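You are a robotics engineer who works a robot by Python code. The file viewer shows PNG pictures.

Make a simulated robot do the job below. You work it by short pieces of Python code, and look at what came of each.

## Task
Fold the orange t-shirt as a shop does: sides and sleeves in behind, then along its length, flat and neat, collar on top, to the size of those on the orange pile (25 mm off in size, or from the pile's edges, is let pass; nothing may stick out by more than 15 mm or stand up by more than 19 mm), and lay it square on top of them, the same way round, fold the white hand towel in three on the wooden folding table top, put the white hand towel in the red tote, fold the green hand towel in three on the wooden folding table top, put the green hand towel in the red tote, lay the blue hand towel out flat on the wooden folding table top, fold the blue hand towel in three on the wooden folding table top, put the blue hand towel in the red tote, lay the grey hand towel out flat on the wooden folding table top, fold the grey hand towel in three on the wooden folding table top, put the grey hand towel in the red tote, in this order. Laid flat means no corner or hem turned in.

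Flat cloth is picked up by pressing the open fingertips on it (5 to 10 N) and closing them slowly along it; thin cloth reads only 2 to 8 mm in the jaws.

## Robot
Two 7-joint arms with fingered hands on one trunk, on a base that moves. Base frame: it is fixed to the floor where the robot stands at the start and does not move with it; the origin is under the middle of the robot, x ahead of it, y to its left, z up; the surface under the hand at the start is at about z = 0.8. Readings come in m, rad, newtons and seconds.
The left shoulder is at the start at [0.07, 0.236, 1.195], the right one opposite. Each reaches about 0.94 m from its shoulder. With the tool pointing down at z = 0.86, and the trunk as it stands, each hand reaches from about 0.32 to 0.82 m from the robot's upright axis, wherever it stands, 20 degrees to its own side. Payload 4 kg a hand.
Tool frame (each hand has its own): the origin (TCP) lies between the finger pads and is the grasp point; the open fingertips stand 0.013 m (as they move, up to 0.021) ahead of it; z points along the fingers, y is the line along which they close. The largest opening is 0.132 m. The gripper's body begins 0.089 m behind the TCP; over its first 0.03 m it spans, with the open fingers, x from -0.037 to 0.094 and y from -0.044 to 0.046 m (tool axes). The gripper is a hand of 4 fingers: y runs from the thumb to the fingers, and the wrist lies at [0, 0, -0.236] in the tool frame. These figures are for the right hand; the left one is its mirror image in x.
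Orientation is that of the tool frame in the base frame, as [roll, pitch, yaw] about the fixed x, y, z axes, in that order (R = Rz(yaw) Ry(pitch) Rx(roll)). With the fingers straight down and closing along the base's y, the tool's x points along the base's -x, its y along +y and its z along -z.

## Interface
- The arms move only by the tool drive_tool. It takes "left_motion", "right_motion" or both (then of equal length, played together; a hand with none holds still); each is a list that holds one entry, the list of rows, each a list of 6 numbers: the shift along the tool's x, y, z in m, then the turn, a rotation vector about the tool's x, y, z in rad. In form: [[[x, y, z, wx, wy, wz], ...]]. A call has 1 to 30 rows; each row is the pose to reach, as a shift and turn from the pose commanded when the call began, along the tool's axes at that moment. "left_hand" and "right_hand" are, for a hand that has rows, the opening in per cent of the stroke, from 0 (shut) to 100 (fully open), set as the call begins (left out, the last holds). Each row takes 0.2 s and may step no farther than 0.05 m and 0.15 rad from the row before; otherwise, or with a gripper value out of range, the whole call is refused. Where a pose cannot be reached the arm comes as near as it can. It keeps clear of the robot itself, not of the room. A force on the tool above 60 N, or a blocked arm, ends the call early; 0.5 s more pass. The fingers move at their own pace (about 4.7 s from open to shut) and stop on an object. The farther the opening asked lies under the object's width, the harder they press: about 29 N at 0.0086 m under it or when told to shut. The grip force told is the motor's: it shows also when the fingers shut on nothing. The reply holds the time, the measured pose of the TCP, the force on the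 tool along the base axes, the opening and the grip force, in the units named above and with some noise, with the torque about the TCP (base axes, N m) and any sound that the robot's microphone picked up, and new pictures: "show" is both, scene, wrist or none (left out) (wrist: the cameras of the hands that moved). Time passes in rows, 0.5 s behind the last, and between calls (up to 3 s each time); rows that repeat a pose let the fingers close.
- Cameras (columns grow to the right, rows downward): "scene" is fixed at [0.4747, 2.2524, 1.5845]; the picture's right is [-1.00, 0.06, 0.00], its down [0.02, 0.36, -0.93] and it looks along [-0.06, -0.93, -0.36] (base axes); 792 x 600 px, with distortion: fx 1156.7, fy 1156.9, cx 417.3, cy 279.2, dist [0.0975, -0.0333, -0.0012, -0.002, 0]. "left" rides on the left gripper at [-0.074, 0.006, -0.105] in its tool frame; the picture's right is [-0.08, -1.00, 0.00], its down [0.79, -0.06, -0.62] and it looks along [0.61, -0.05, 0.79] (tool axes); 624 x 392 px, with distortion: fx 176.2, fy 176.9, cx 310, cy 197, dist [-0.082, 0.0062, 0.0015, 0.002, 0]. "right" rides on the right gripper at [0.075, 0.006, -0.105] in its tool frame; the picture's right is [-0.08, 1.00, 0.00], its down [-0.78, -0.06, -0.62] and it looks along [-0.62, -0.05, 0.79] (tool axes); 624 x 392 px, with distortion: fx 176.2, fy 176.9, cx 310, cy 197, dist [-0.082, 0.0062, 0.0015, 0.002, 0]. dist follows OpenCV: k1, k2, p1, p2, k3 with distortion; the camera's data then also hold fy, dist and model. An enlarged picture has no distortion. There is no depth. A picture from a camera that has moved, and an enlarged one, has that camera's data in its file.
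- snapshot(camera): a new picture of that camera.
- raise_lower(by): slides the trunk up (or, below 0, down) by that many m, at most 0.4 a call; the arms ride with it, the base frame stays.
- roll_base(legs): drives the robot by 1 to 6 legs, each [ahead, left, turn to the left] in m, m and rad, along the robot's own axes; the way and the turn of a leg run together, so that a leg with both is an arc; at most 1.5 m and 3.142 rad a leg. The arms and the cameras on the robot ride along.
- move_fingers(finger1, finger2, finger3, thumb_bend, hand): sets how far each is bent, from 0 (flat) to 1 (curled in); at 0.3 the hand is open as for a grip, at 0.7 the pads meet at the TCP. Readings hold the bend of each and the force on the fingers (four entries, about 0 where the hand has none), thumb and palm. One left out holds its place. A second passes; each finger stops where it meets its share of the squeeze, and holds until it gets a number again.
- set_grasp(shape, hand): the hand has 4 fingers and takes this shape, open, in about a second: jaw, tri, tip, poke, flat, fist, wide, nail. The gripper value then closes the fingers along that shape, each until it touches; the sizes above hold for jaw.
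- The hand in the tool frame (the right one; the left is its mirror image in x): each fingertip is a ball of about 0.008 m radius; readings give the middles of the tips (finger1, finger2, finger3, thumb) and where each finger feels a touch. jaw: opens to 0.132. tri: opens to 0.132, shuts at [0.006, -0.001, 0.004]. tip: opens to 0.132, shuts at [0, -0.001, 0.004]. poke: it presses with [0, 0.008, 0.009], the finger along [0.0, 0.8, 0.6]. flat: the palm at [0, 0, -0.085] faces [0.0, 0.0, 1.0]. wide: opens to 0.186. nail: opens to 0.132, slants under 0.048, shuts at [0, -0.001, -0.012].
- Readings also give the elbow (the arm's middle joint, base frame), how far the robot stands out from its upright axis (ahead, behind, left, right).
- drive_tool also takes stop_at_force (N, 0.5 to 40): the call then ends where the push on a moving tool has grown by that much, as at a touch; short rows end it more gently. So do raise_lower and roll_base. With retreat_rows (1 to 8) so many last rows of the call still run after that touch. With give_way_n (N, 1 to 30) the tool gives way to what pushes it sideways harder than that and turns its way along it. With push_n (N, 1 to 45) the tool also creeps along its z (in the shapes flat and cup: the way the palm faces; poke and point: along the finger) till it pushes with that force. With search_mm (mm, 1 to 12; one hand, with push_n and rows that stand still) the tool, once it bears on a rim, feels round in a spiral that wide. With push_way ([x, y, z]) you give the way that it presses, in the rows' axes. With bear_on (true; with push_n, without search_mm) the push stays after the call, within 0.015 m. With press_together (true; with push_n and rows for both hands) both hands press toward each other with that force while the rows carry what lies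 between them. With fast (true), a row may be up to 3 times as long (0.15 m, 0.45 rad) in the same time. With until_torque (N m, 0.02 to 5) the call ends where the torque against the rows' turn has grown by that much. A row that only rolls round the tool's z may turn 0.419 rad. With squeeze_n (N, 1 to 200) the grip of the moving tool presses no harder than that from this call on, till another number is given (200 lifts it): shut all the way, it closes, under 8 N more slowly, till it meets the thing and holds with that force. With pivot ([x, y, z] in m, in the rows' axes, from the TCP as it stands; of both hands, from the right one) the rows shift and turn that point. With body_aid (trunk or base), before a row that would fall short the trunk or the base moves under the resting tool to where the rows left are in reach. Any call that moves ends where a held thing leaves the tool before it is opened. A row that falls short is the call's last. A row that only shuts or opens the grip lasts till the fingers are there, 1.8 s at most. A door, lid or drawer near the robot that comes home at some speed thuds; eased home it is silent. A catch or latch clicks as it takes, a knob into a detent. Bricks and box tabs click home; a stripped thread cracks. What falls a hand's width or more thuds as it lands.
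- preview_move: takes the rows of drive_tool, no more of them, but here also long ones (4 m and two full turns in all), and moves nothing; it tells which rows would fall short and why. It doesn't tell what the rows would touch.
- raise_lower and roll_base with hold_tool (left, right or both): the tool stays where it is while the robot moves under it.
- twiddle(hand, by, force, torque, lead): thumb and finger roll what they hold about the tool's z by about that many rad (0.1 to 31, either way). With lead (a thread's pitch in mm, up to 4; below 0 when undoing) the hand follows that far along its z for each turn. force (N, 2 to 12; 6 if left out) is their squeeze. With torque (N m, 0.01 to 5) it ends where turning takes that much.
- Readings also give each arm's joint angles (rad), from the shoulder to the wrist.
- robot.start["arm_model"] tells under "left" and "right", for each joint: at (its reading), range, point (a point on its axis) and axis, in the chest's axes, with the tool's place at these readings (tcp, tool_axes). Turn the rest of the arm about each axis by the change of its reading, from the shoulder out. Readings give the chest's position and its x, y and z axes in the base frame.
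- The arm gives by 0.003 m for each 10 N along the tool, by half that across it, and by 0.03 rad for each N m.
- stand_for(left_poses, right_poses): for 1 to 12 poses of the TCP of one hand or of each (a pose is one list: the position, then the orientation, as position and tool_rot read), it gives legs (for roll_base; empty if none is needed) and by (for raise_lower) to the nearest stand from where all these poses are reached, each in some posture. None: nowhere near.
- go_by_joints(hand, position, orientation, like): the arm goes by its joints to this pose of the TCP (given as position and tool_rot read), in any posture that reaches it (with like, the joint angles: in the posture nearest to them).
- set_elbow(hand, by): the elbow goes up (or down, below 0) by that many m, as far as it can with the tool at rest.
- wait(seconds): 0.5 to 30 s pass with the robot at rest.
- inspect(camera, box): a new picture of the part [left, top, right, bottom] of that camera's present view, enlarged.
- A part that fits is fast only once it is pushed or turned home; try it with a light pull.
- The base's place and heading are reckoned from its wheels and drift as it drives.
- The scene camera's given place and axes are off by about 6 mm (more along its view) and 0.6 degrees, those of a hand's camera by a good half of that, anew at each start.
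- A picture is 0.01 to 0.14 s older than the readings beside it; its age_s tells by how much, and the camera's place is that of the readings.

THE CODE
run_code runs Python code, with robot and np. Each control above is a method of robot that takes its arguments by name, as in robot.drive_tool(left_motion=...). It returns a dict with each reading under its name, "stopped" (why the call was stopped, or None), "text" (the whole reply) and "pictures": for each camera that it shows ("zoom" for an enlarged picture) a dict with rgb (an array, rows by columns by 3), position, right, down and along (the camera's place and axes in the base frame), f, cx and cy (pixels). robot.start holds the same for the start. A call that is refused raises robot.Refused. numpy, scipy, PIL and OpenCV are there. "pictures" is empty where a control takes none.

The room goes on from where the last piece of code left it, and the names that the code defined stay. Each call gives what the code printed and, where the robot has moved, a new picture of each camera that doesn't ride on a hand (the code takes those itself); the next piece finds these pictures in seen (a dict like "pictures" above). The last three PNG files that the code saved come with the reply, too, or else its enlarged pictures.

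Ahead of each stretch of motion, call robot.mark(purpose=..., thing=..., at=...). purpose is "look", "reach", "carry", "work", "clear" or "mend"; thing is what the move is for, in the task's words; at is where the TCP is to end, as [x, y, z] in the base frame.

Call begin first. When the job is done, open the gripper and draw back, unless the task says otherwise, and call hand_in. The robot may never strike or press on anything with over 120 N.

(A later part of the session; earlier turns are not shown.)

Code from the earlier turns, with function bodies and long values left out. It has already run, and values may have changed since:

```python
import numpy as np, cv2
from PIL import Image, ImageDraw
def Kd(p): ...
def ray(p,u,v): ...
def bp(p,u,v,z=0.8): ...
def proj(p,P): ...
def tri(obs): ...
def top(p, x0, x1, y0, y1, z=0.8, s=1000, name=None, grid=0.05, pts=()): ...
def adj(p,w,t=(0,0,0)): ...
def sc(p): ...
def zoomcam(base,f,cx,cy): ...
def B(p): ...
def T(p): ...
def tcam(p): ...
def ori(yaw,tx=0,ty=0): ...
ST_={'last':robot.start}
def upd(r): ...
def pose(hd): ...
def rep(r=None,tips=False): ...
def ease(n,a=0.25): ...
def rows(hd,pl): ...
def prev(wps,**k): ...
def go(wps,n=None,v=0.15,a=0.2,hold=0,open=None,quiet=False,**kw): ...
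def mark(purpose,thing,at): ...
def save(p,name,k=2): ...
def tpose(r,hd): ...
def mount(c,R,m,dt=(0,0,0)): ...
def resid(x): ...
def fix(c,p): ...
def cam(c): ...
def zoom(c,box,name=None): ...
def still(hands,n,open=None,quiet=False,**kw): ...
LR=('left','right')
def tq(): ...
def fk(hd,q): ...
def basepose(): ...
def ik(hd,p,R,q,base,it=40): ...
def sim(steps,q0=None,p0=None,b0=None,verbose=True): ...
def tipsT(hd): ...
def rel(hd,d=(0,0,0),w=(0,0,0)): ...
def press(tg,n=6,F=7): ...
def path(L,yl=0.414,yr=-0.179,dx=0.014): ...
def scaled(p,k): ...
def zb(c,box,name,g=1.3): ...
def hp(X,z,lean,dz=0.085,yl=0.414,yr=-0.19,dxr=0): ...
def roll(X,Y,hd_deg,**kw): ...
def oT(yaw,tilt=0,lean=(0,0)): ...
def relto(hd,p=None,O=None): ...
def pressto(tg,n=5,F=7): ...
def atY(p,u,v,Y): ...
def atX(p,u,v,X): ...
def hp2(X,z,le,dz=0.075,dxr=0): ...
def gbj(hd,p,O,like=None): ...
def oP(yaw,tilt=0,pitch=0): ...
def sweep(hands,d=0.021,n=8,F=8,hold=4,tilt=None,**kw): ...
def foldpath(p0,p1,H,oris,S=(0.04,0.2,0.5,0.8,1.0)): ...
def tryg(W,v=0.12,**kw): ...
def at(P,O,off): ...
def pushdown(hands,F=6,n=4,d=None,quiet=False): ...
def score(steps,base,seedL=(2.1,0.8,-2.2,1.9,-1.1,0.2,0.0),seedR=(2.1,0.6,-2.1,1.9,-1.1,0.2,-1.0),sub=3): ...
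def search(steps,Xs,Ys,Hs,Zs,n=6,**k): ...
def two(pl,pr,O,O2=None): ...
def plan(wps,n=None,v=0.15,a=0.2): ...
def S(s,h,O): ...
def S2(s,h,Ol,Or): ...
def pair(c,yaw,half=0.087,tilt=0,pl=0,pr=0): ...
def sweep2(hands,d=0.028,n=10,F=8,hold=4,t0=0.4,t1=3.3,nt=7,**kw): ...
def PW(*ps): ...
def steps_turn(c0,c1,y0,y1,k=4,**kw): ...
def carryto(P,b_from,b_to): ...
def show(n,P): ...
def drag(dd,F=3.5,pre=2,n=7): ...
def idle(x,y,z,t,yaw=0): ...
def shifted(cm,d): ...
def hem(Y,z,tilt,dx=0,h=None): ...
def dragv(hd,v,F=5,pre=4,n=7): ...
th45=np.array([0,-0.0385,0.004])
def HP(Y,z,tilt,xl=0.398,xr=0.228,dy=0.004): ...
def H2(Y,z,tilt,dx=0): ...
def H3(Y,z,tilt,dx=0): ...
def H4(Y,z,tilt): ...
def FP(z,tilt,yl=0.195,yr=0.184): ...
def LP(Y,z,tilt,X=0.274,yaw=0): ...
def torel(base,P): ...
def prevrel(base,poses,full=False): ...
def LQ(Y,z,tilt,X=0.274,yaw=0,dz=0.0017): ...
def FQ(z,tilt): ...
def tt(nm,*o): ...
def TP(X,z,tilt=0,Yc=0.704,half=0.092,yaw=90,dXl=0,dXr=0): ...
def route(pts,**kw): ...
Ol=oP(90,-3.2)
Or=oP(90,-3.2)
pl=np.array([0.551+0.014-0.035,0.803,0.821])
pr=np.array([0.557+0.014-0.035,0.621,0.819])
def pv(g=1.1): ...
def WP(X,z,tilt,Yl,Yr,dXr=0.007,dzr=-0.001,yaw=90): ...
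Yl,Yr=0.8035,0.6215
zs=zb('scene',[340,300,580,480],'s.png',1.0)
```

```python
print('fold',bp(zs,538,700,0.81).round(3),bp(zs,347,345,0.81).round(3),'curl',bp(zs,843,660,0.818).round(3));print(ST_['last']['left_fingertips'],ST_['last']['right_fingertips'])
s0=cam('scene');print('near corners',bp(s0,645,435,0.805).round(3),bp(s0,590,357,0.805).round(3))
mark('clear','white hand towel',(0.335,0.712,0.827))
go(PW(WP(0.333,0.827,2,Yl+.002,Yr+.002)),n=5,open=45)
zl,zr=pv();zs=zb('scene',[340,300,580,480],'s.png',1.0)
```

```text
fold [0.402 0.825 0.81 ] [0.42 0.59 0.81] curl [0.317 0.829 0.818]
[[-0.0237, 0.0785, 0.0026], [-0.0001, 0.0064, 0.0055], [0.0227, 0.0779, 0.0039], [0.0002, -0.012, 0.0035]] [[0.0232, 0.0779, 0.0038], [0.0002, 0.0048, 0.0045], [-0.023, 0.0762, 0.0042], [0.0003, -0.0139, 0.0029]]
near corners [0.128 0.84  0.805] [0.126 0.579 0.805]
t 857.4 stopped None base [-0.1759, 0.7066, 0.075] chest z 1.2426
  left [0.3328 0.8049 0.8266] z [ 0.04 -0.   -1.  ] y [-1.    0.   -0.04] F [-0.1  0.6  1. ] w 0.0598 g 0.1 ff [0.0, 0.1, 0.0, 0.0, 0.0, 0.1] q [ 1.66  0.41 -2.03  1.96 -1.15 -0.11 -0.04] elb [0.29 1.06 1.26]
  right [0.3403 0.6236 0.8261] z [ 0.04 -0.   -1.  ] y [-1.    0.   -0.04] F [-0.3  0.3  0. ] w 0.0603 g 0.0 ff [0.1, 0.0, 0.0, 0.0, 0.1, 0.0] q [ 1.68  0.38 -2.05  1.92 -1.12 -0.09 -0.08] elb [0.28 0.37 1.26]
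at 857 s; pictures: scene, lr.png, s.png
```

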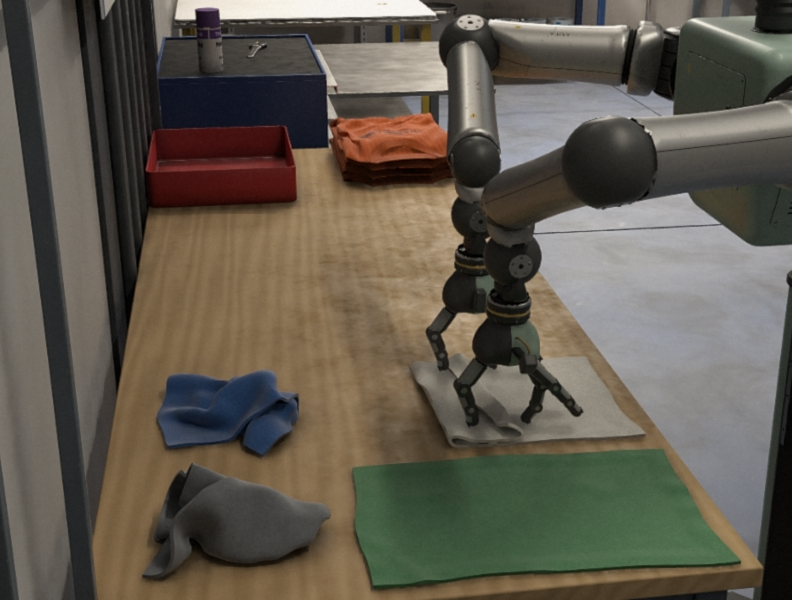

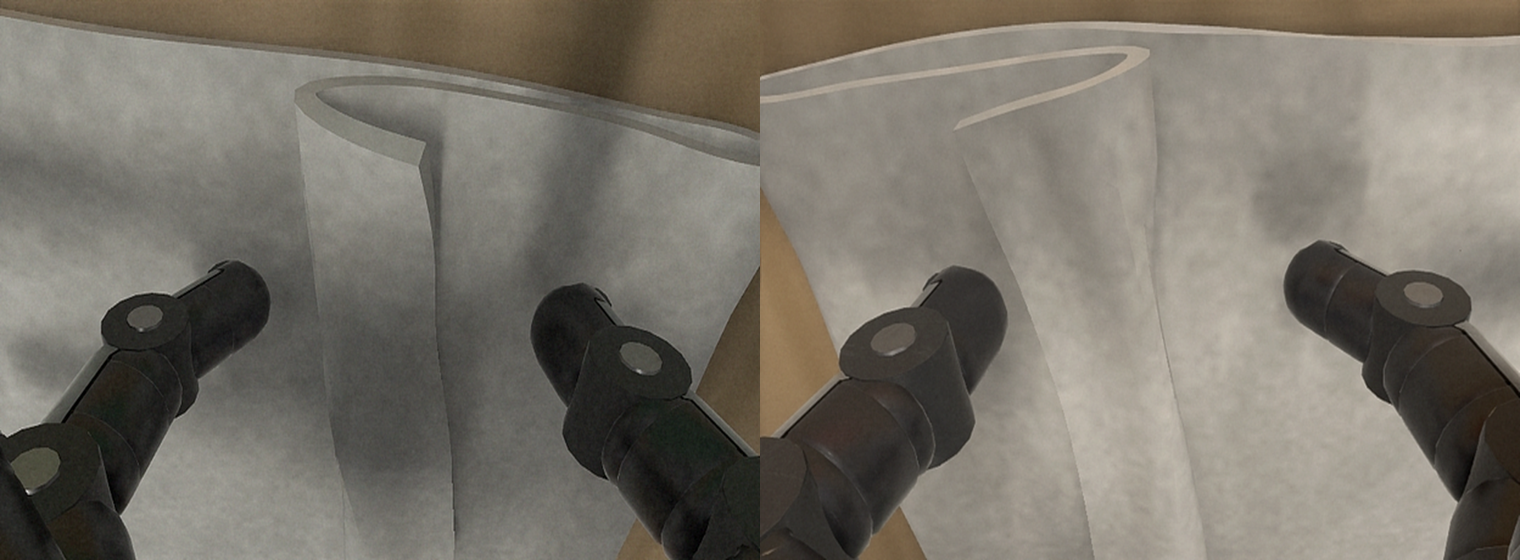

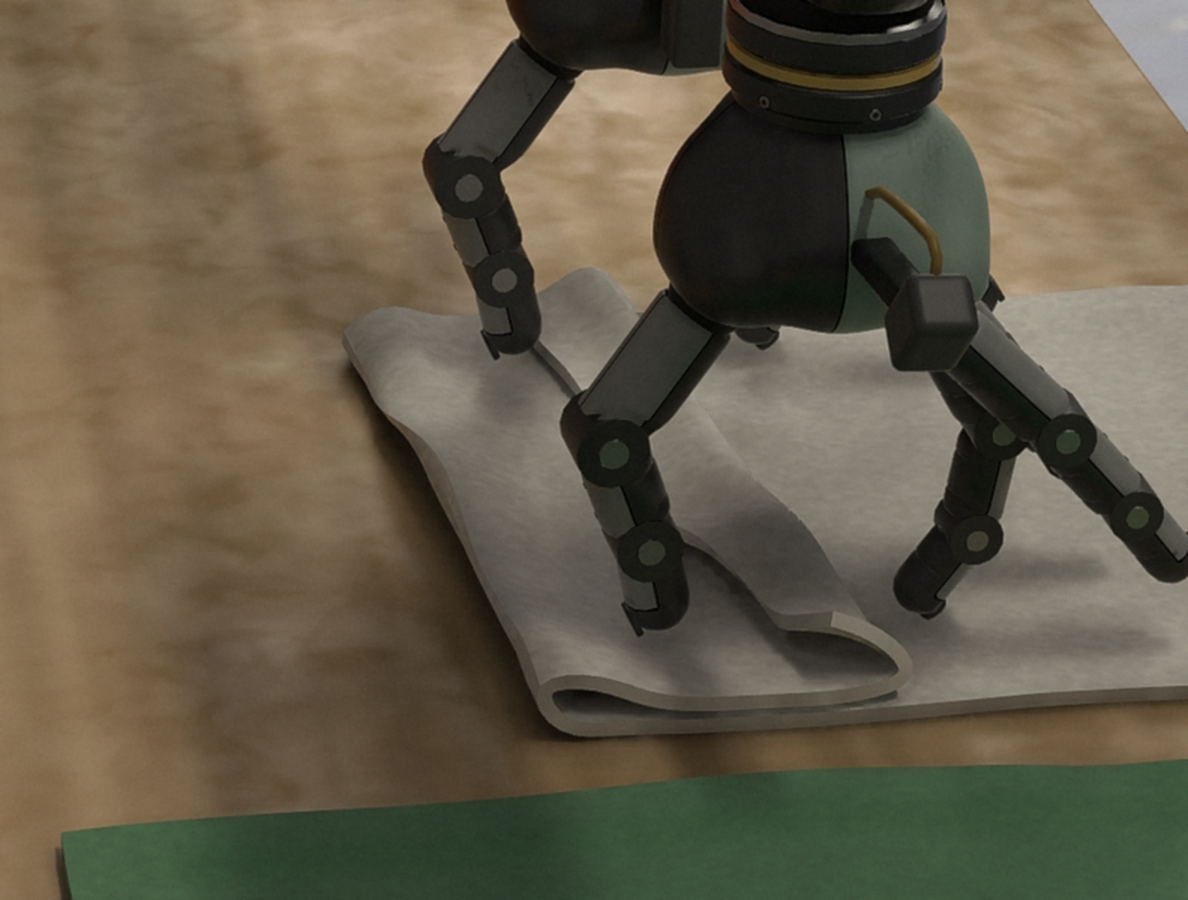

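```python
import os
def tv(x0,x1,y0,y1,z=0.81,s=1800,name='t.png',cams=('left','right')):
    ims=[];out=[]
    for c in cams:
        p=cam(c);top(p,x0,x1,y0,y1,z=z,s=s,name='tmp.png');ims.append(np.array(Image.open('tmp.png')));out.append(p)
    os.remove('tmp.png');Image.fromarray(np.hstack(ims)).save(name);return out
tv(0.10,0.50,0.54,0.90,z=0.812,s=2000)
top(zs,0.10,0.50,0.54,0.90,z=0.812,s=2000,name='t1.png');
```

```text
at 857 s; pictures: t.png, t1.png
```

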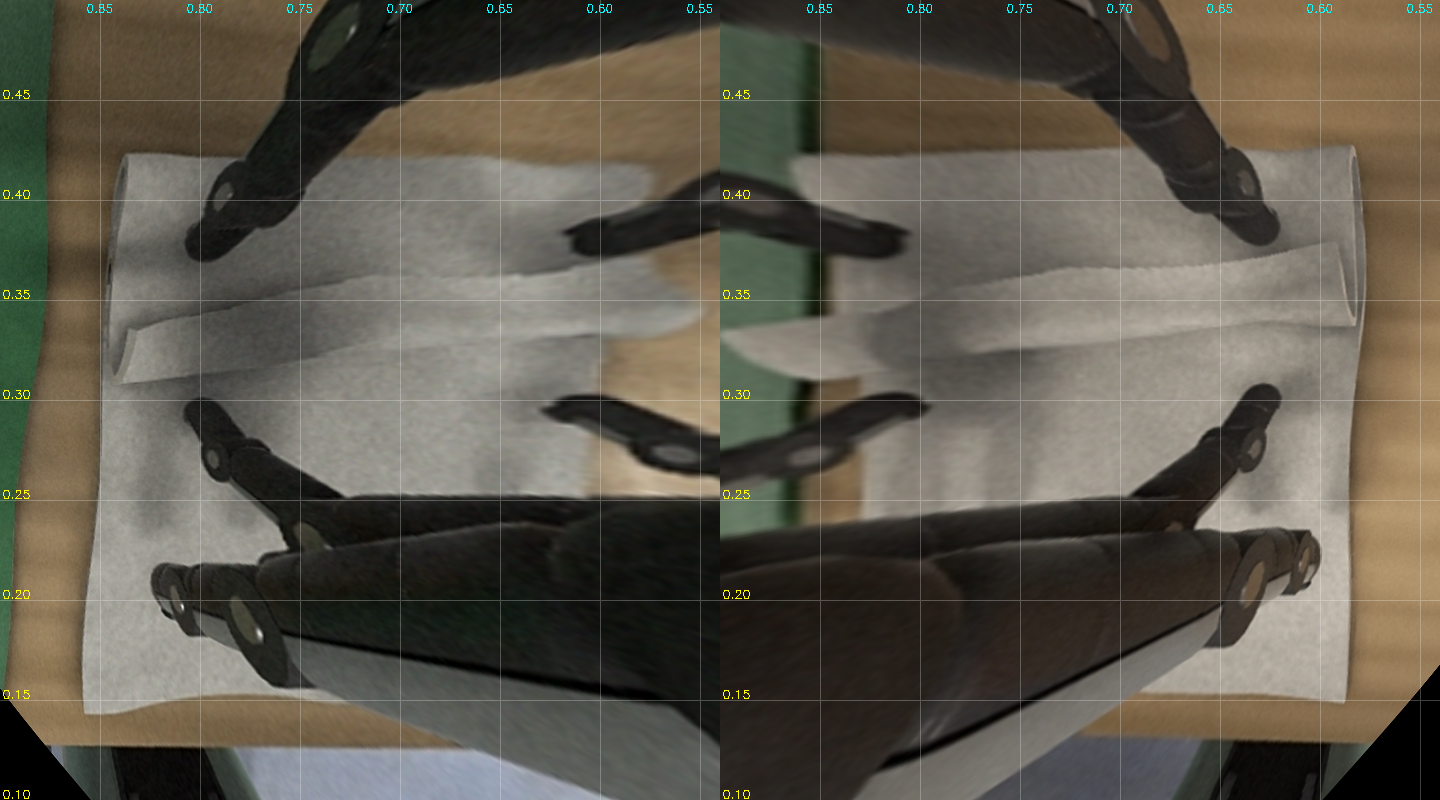

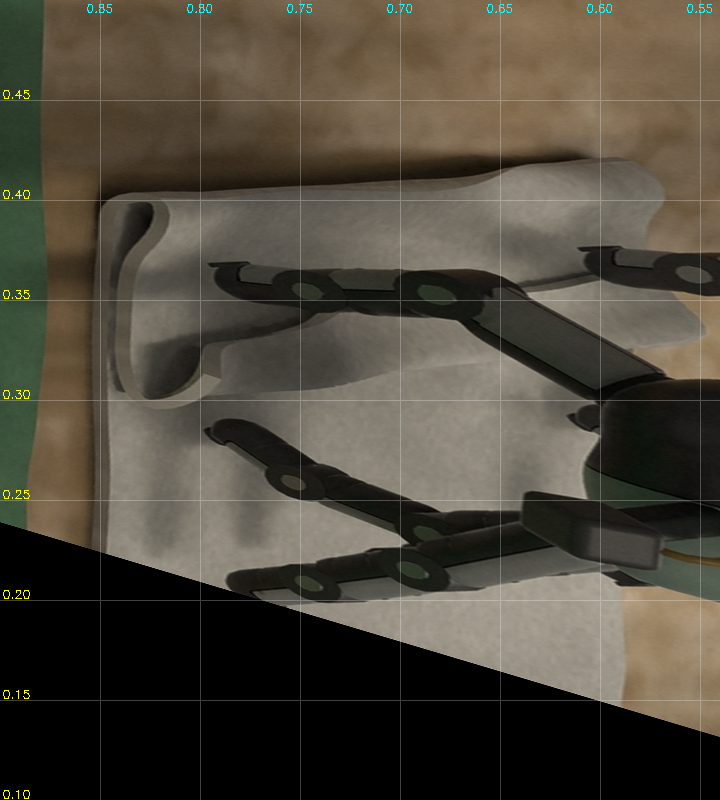

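```python
def TH(X,z,tilt,Yl,Yr,dXr=0.008,yaw=90,off=th45): return {'left':at((X,Yl,z),oP(yaw,tilt),off),'right':at((X+dXr,Yr,z),oP(yaw,tilt),off)}
mark('work','white hand towel',(0.235,0.712,0.84))
tryg(PW(TH(0.366,0.8215,-8,0.805,0.623,dXr=0.016),TH(0.33,0.8215,-14,0.806,0.623,dXr=0.018),TH(0.275,0.822,-14,0.807,0.624,dXr=0.016),TH(0.245,0.85,-8,0.808,0.625),TP(0.18,0.89,0,Yc=0.718,half=0.091,dXr=0.006)),v=0.09)
tv(0.08,0.48,0.54,0.90,z=0.806,s=2000);zs=zb('scene',[380,300,680,500],'s.png',1.0)
```

```text
t 861.1 stopped None base [-0.176, 0.7066, 0.075] chest z 1.2402
  left [0.1798 0.8086 0.8914] z [-0.  0. -1.] y [-1. -0.  0.] F [-0.4  0.3  1.2] w 0.0598 g 0.1 ff [0.1, 0.1, 0.0, 0.1, 0.1, 0.0] q [ 1.81  0.37 -1.95  2.48 -1.22 -0.09  0.5 ] elb [0.29 1.05 1.31]
  right [0.1867 0.6262 0.8903] z [-0.01 -0.   -1.  ] y [-1.   -0.    0.01] F [ 0.   0.4 -0.1] w 0.0603 g 0.1 ff [0.1, 0.0, 0.1, 0.1, 0.0, 0.0] q [ 1.77  0.37 -1.91  2.44 -1.26 -0.08  0.43] elb [0.28 0.38 1.29]
at 861 s; pictures: scene, t.png, s.png
```

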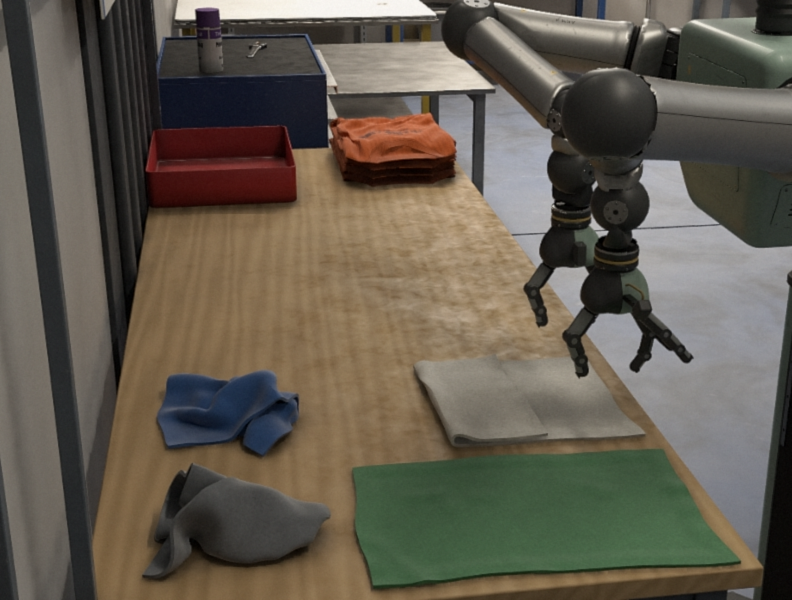

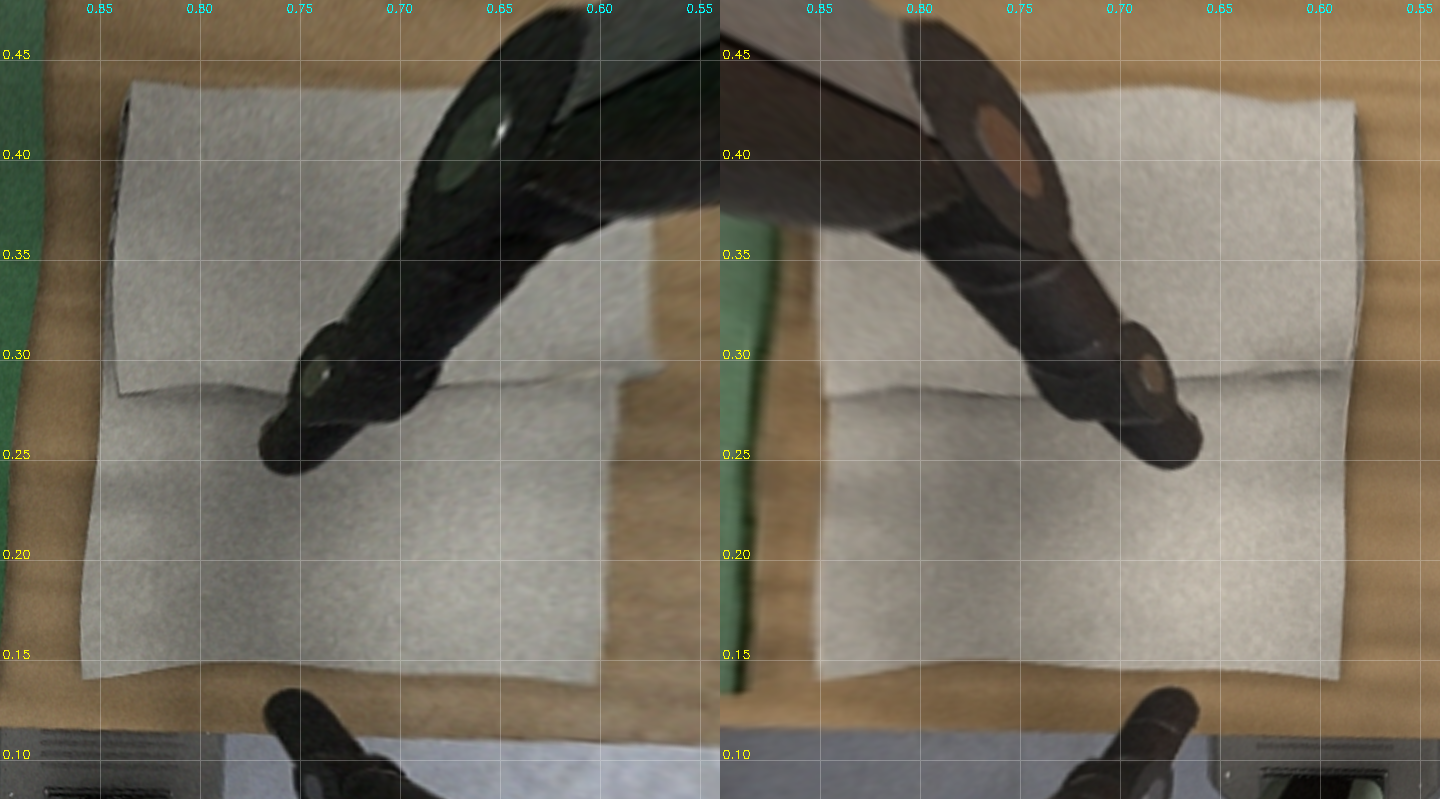

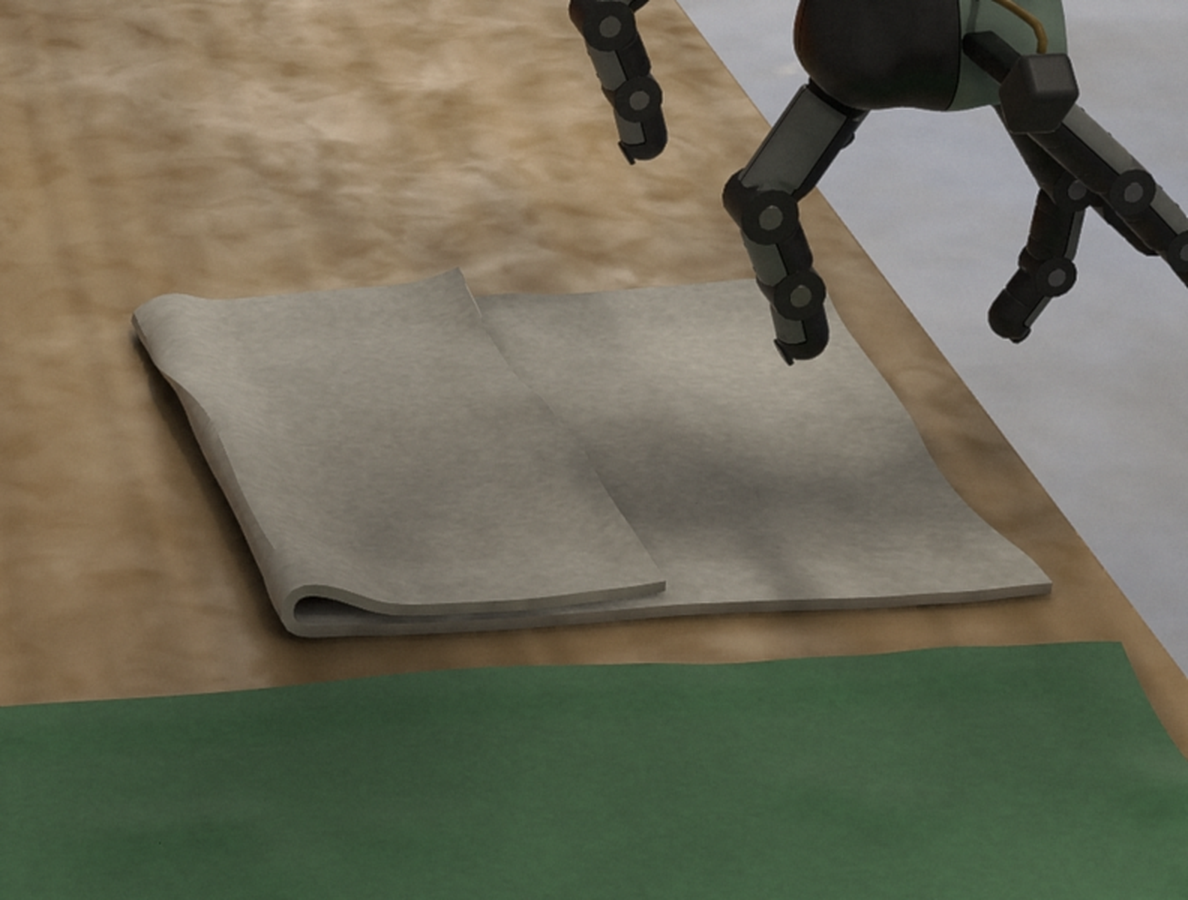

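```python
O=oP(90,0.8)
pl=np.array([0.147-0.014+0.0345,0.816,0.821]);pr=np.array([0.144-0.014+0.0345,0.631,0.820])
mark('reach','white hand towel',pl)
tryg({'left':[(pl+[0,0,0.025],O),(pl,O)],'right':[(pr+[0,0,0.025],O),(pr,O)]},v=0.10,open=40,quiet=True)
pressto({'left':(None,O),'right':(None,O)},5,7)
zl,zr=pv();print(tipsT('left').round(4),tipsT('right').round(4))
```

```text
t 863.7 stopped None base [-0.176, 0.7066, 0.075] chest z 1.2411
  left [0.1675 0.8164 0.8173] z [ 0.02 -0.   -1.  ] y [-1.    0.   -0.02] F [ 0.3 -0.3  3.9] w 0.0521 g 0.0 ff [0.0, 0.1, 0.0, 0.0, 0.0, 0.1] q [ 1.61  0.34 -2.1   2.4  -1.19 -0.36  0.44] elb [0.3  1.04 1.24]
  right [0.1645 0.6311 0.8135] z [ 0.02  0.   -1.  ] y [-1.   -0.   -0.02] F [-0.9 -0.2  5.6] w 0.0526 g 0.1 ff [0.1, 1.9, 0.0, 0.0, 0.0, 0.1] q [ 1.58  0.28 -2.07  2.37 -1.21 -0.35  0.43] elb [0.29 0.41 1.23]
   left tool torque [ 0.12  0.01 -0.  ] tool F [ 0.3 -0.3 -3.9]
   right tool torque [ 0.23  0.06 -0.01] tool F [ 0.2  0.8 -5.6]
[[0.0641 0.8397 0.8272]
 [0.1336 0.8164 0.8109]
 [0.0639 0.7931 0.8297]
 [0.2032 0.8161 0.8148]] [[0.0638 0.6073 0.8227]
 [0.1303 0.6302 0.8079]
 [0.0644 0.6534 0.8212]
 [0.2005 0.6308 0.8115]]
at 864 s; pictures: scene, lr.png
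```

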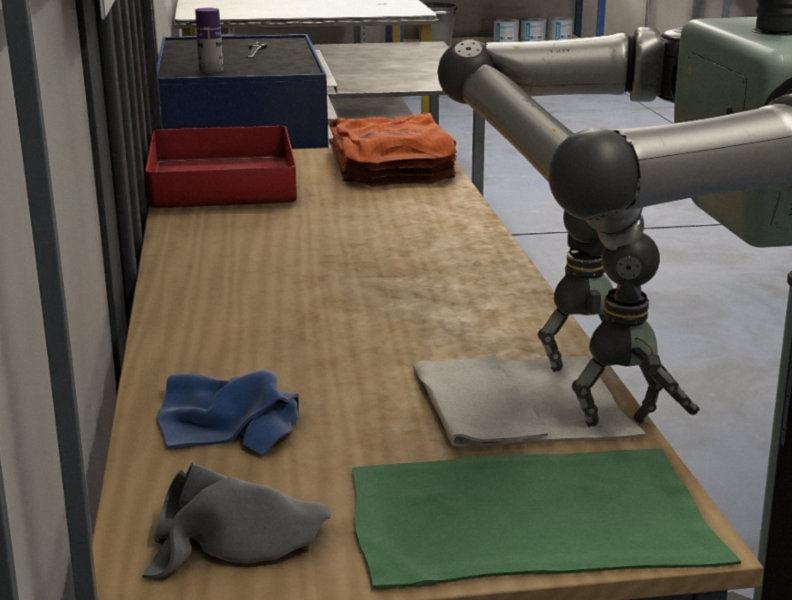

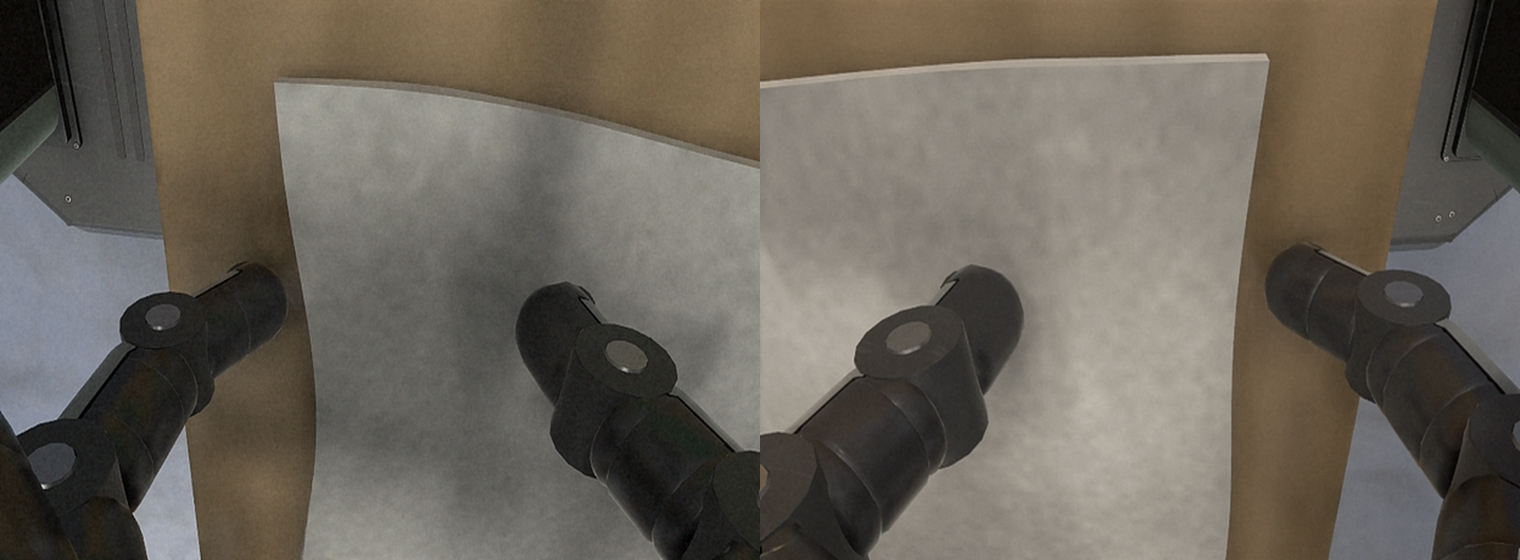

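```python
sweep2(LR,d=0.026,n=10,F=7.5,hold=6,t0={'left':1.4,'right':0.6},t1={'left':3.8,'right':3.1})
zl,zr=pv();zs=zb('scene',[440,300,680,480],'s.png',1.0)
```

```text
t 867.4 stopped None base [-0.176, 0.7066, 0.075] chest z 1.2409
  left [0.1936 0.8165 0.8171] z [ 0.09 -0.   -1.  ] y [-1.   -0.   -0.09] F [-0.3  0.2  5.1] w 0.0018 g 28.7 ff [0.1, 0.1, 0.0, 0.0, 0.1, 0.0] q [ 1.62  0.35 -2.1   2.38 -1.2  -0.41  0.41] elb [0.3  1.04 1.24]
    tips [[-0.0227, 0.0952, -0.0064], [0.0002, 0.0095, 0.0047], [0.0225, 0.095, -0.0061], [-0.0001, -0.0098, 0.0027]] [0.09, 0.69, 0.09, 0.7]
  right [0.1889 0.6312 0.815 ] z [ 0.06  0.   -1.  ] y [-1.   -0.   -0.06] F [-3.2  1.2  8.8] w 0.0026 g 0.0 ff [0.0, 6.7, 0.1, 0.0, 0.0, 0.1] q [ 1.6   0.3  -2.07  2.34 -1.21 -0.37  0.38] elb [0.29 0.4  1.24]
    tips [[0.0227, 0.0999, -0.0102], [-0.0001, 0.0161, 0.0069], [-0.0231, 0.0993, -0.0095], [-0.0007, -0.0064, 0.0036]] [0.02, 0.65, 0.04, 0.7]
at 867 s; pictures: scene, lr.png, s.png
```

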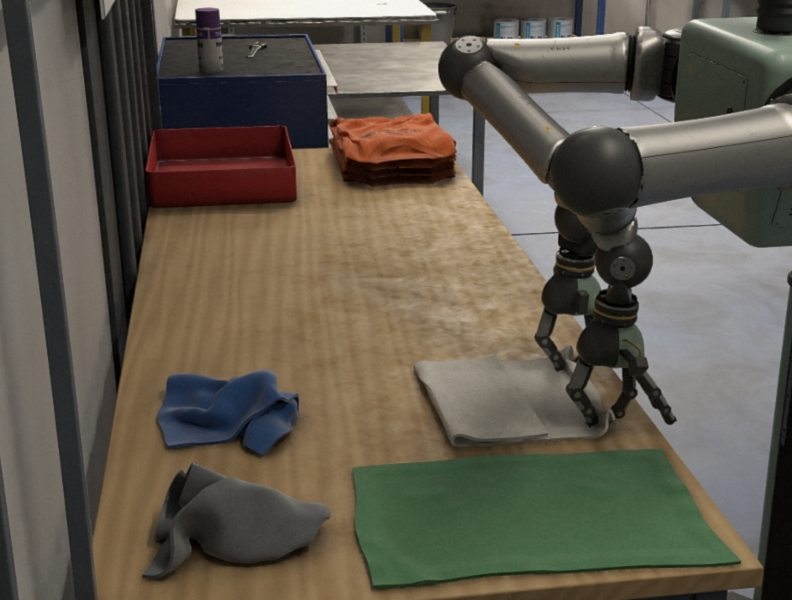

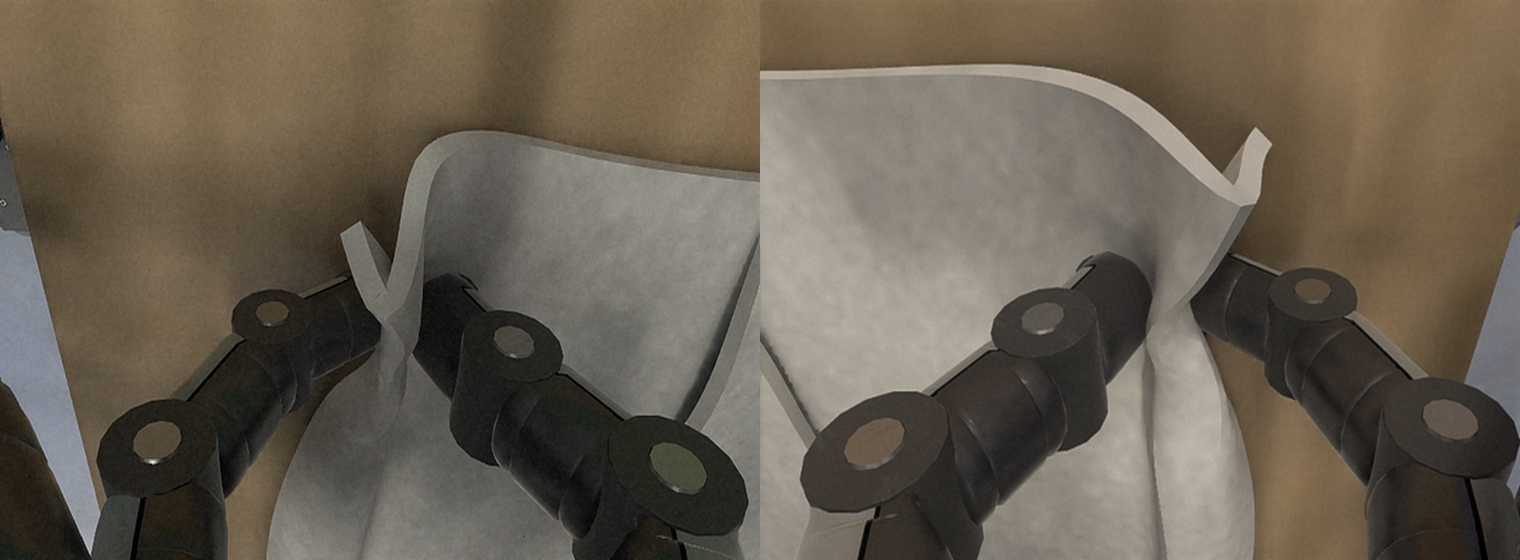

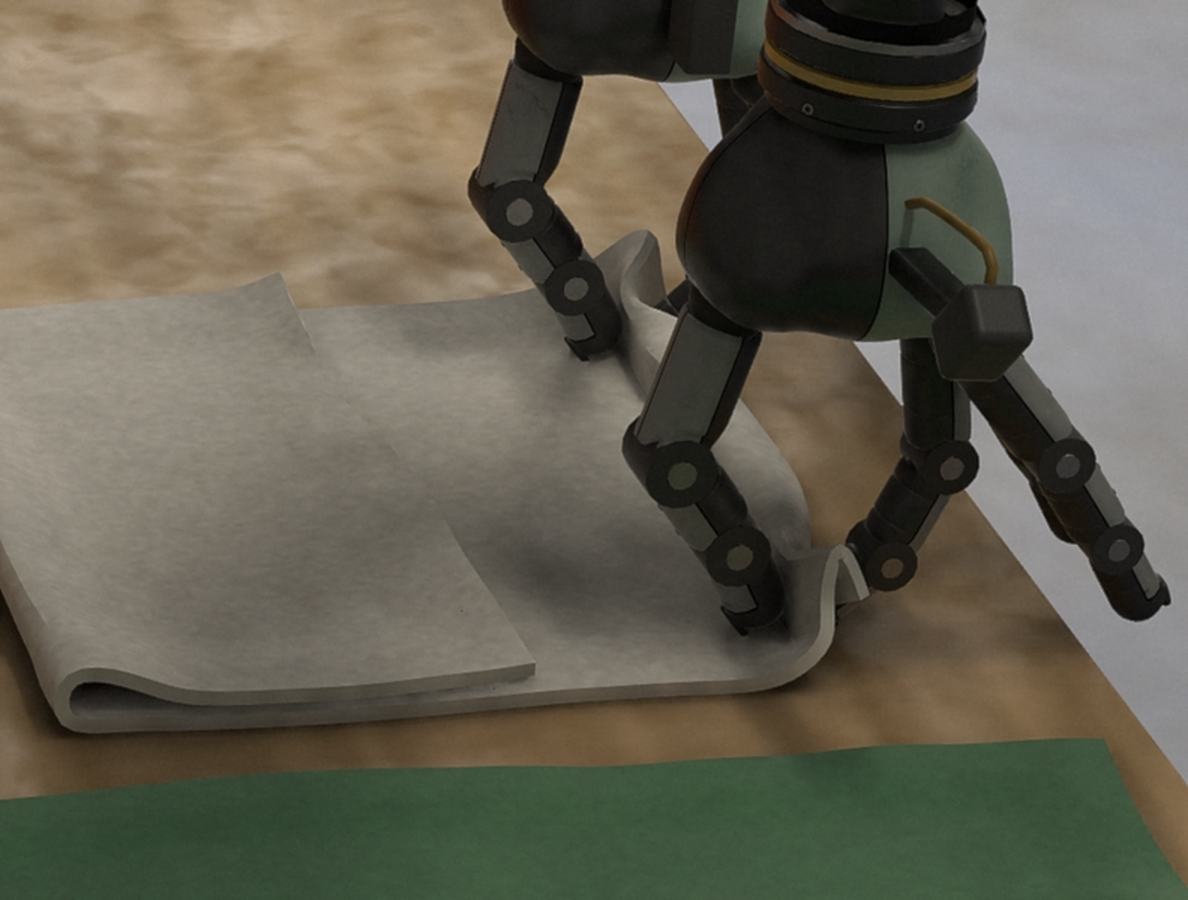

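```python
mark('work','white hand towel',(0.36,0.712,0.83))
go({h:[(pose(h)[0]+[0,0,0.004],pose(h)[1])] for h in LR},n=2,hold=1)
r=ST_['last'];assert min(r['left_grip_force'],r['right_grip_force'])>15
Yl,Yr=0.8165,0.631
tryg(PW(WP(0.205,0.848,2,Yl-.001,Yr-.001,-0.003,-0.002),WP(0.243,0.888,-4,Yl-.004,Yr-.003,-0.003,-0.002),WP(0.285,0.905,-12,Yl-.007,Yr-.006,-0.002,-0.002),WP(0.328,0.885,-20,Yl-.010,Yr-.008,-0.002,-0.002),WP(0.352,0.855,-22,Yl-.012,Yr-.009,-0.002,-0.002),WP(0.362,0.832,-20,Yl-.013,Yr-.009,-0.002,-0.002)),v=0.10)
zl,zr=pv();zs=zb('scene',[370,300,610,480],'s.png',1.0)
```

```text
t 868.5 stopped None base [-0.1759, 0.7066, 0.075] chest z 1.2405
  left [0.1941 0.8163 0.82  ] z [ 0.08 -0.   -1.  ] y [-1.   -0.   -0.08] F [-0.4  0.4  1.1] w 0.0018 g 29.0 ff [0.0, 0.1, 0.0, 0.0, 0.0, 0.0] q [ 1.63  0.35 -2.1   2.39 -1.2  -0.4   0.42] elb [0.3  1.04 1.24]
  right [0.1908 0.6314 0.8162] z [ 0.07  0.   -1.  ] y [-1.   -0.   -0.07] F [0.3 0.9 0.4] w 0.0002 g 29.0 ff [0.1, 0.1, 0.0, 0.1, 0.0, 0.0] q [ 1.6   0.3  -2.06  2.34 -1.22 -0.37  0.39] elb [0.29 0.4  1.24]
t 871.9 stopped None base [-0.176, 0.7066, 0.075] chest z 1.2402
  left [0.3619 0.8038 0.8309] z [-0.34  0.   -0.94] y [-0.94 -0.    0.34] F [-0.5  0.5  1.2] w 0.0022 g 29.6 ff [0.0, 0.1, 0.0, 0.0, 0.0, 0.0] q [ 1.66  0.25 -2.09  1.47 -1.22  0.46 -0.37] elb [0.3  1.01 1.26]
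  right [0.3591 0.6211 0.8302] z [-0.34 -0.   -0.94] y [-0.94  0.    0.34] F [-0.3  0.8  0.1] w 0.0009 g 29.2 ff [0.1, 0.0, 0.1, 0.0, 0.0, 0.0] q [ 1.69  0.23 -2.12  1.47 -1.18  0.48 -0.38] elb [0.3  0.42 1.26]
at 872 s; pictures: scene, lr.png, s.png
```

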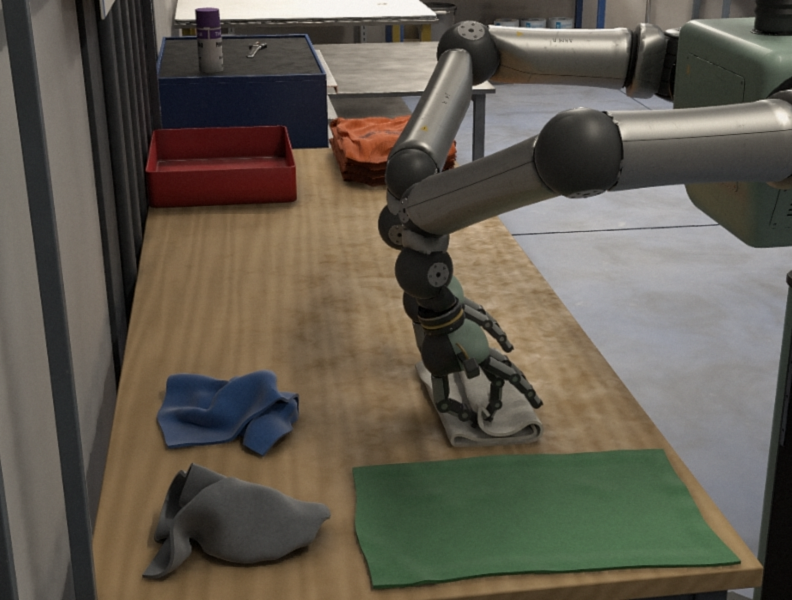

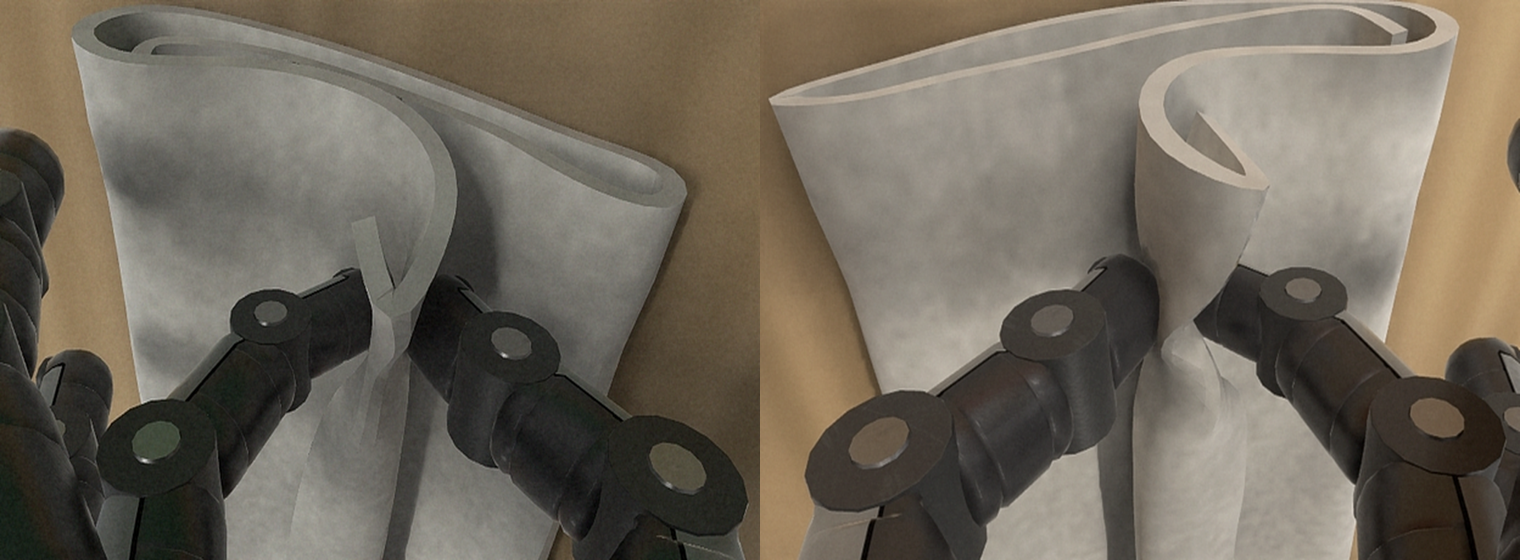

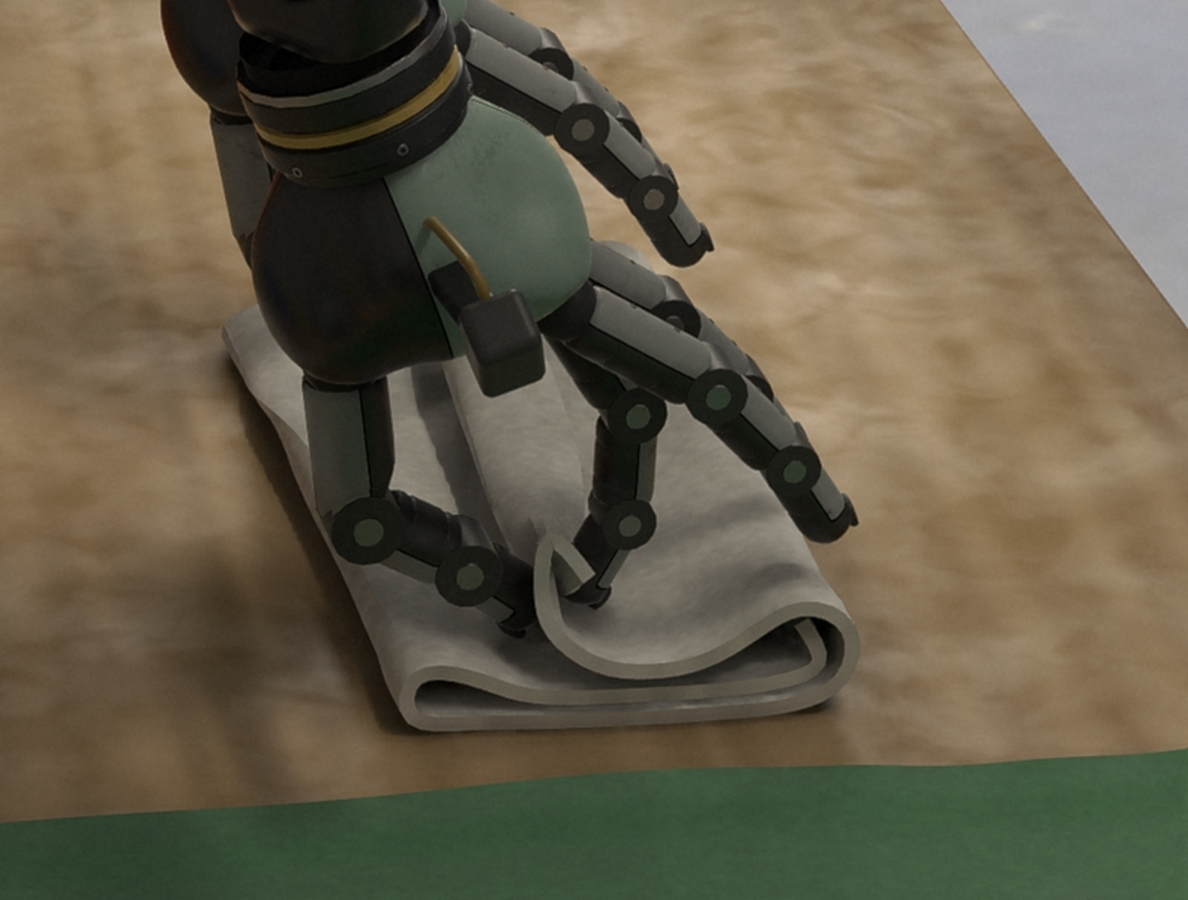

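```python
print('W',bp(zs,402,695,0.81).round(3),bp(zs,860,645,0.813).round(3))
mark('clear','white hand towel',(0.355,0.712,0.834))
go(PW(WP(0.354,0.833,-14,Yl-.013,Yr-.009,-0.002,-0.002)),n=2,quiet=True)
go(PW(WP(0.354,0.834,-4,Yl-.013,Yr-.009,-0.002,-0.002)),n=5,open=45)
zl,zr=pv();zs=zb('scene',[370,300,610,480],'s.png',1.0)
```

```text
W [0.399 0.822 0.81 ] [0.267 0.818 0.813]
t 874.4 stopped None base [-0.176, 0.7066, 0.075] chest z 1.2402
  left [0.3542 0.8033 0.8343] z [-0.07  0.01 -1.  ] y [-1.    0.    0.07] F [-0.4  0.3  0.8] w 0.0605 g 0.0 ff [0.1, 0.1, 0.1, 0.1, 0.0, 0.1] q [ 1.71  0.36 -2.06  1.81 -1.13  0.1  -0.14] elb [0.3  1.04 1.27]
  right [0.3509 0.6218 0.8325] z [-0.06  0.   -1.  ] y [-1.   -0.    0.06] F [-0.2  0.6 -0.1] w 0.0605 g 0.0 ff [0.1, 0.0, 0.0, 0.0, 0.1, 0.0] q [ 1.74  0.35 -2.1   1.81 -1.08  0.1  -0.15] elb [0.28 0.38 1.28]
at 874 s; pictures: scene, lr.png, s.png
```

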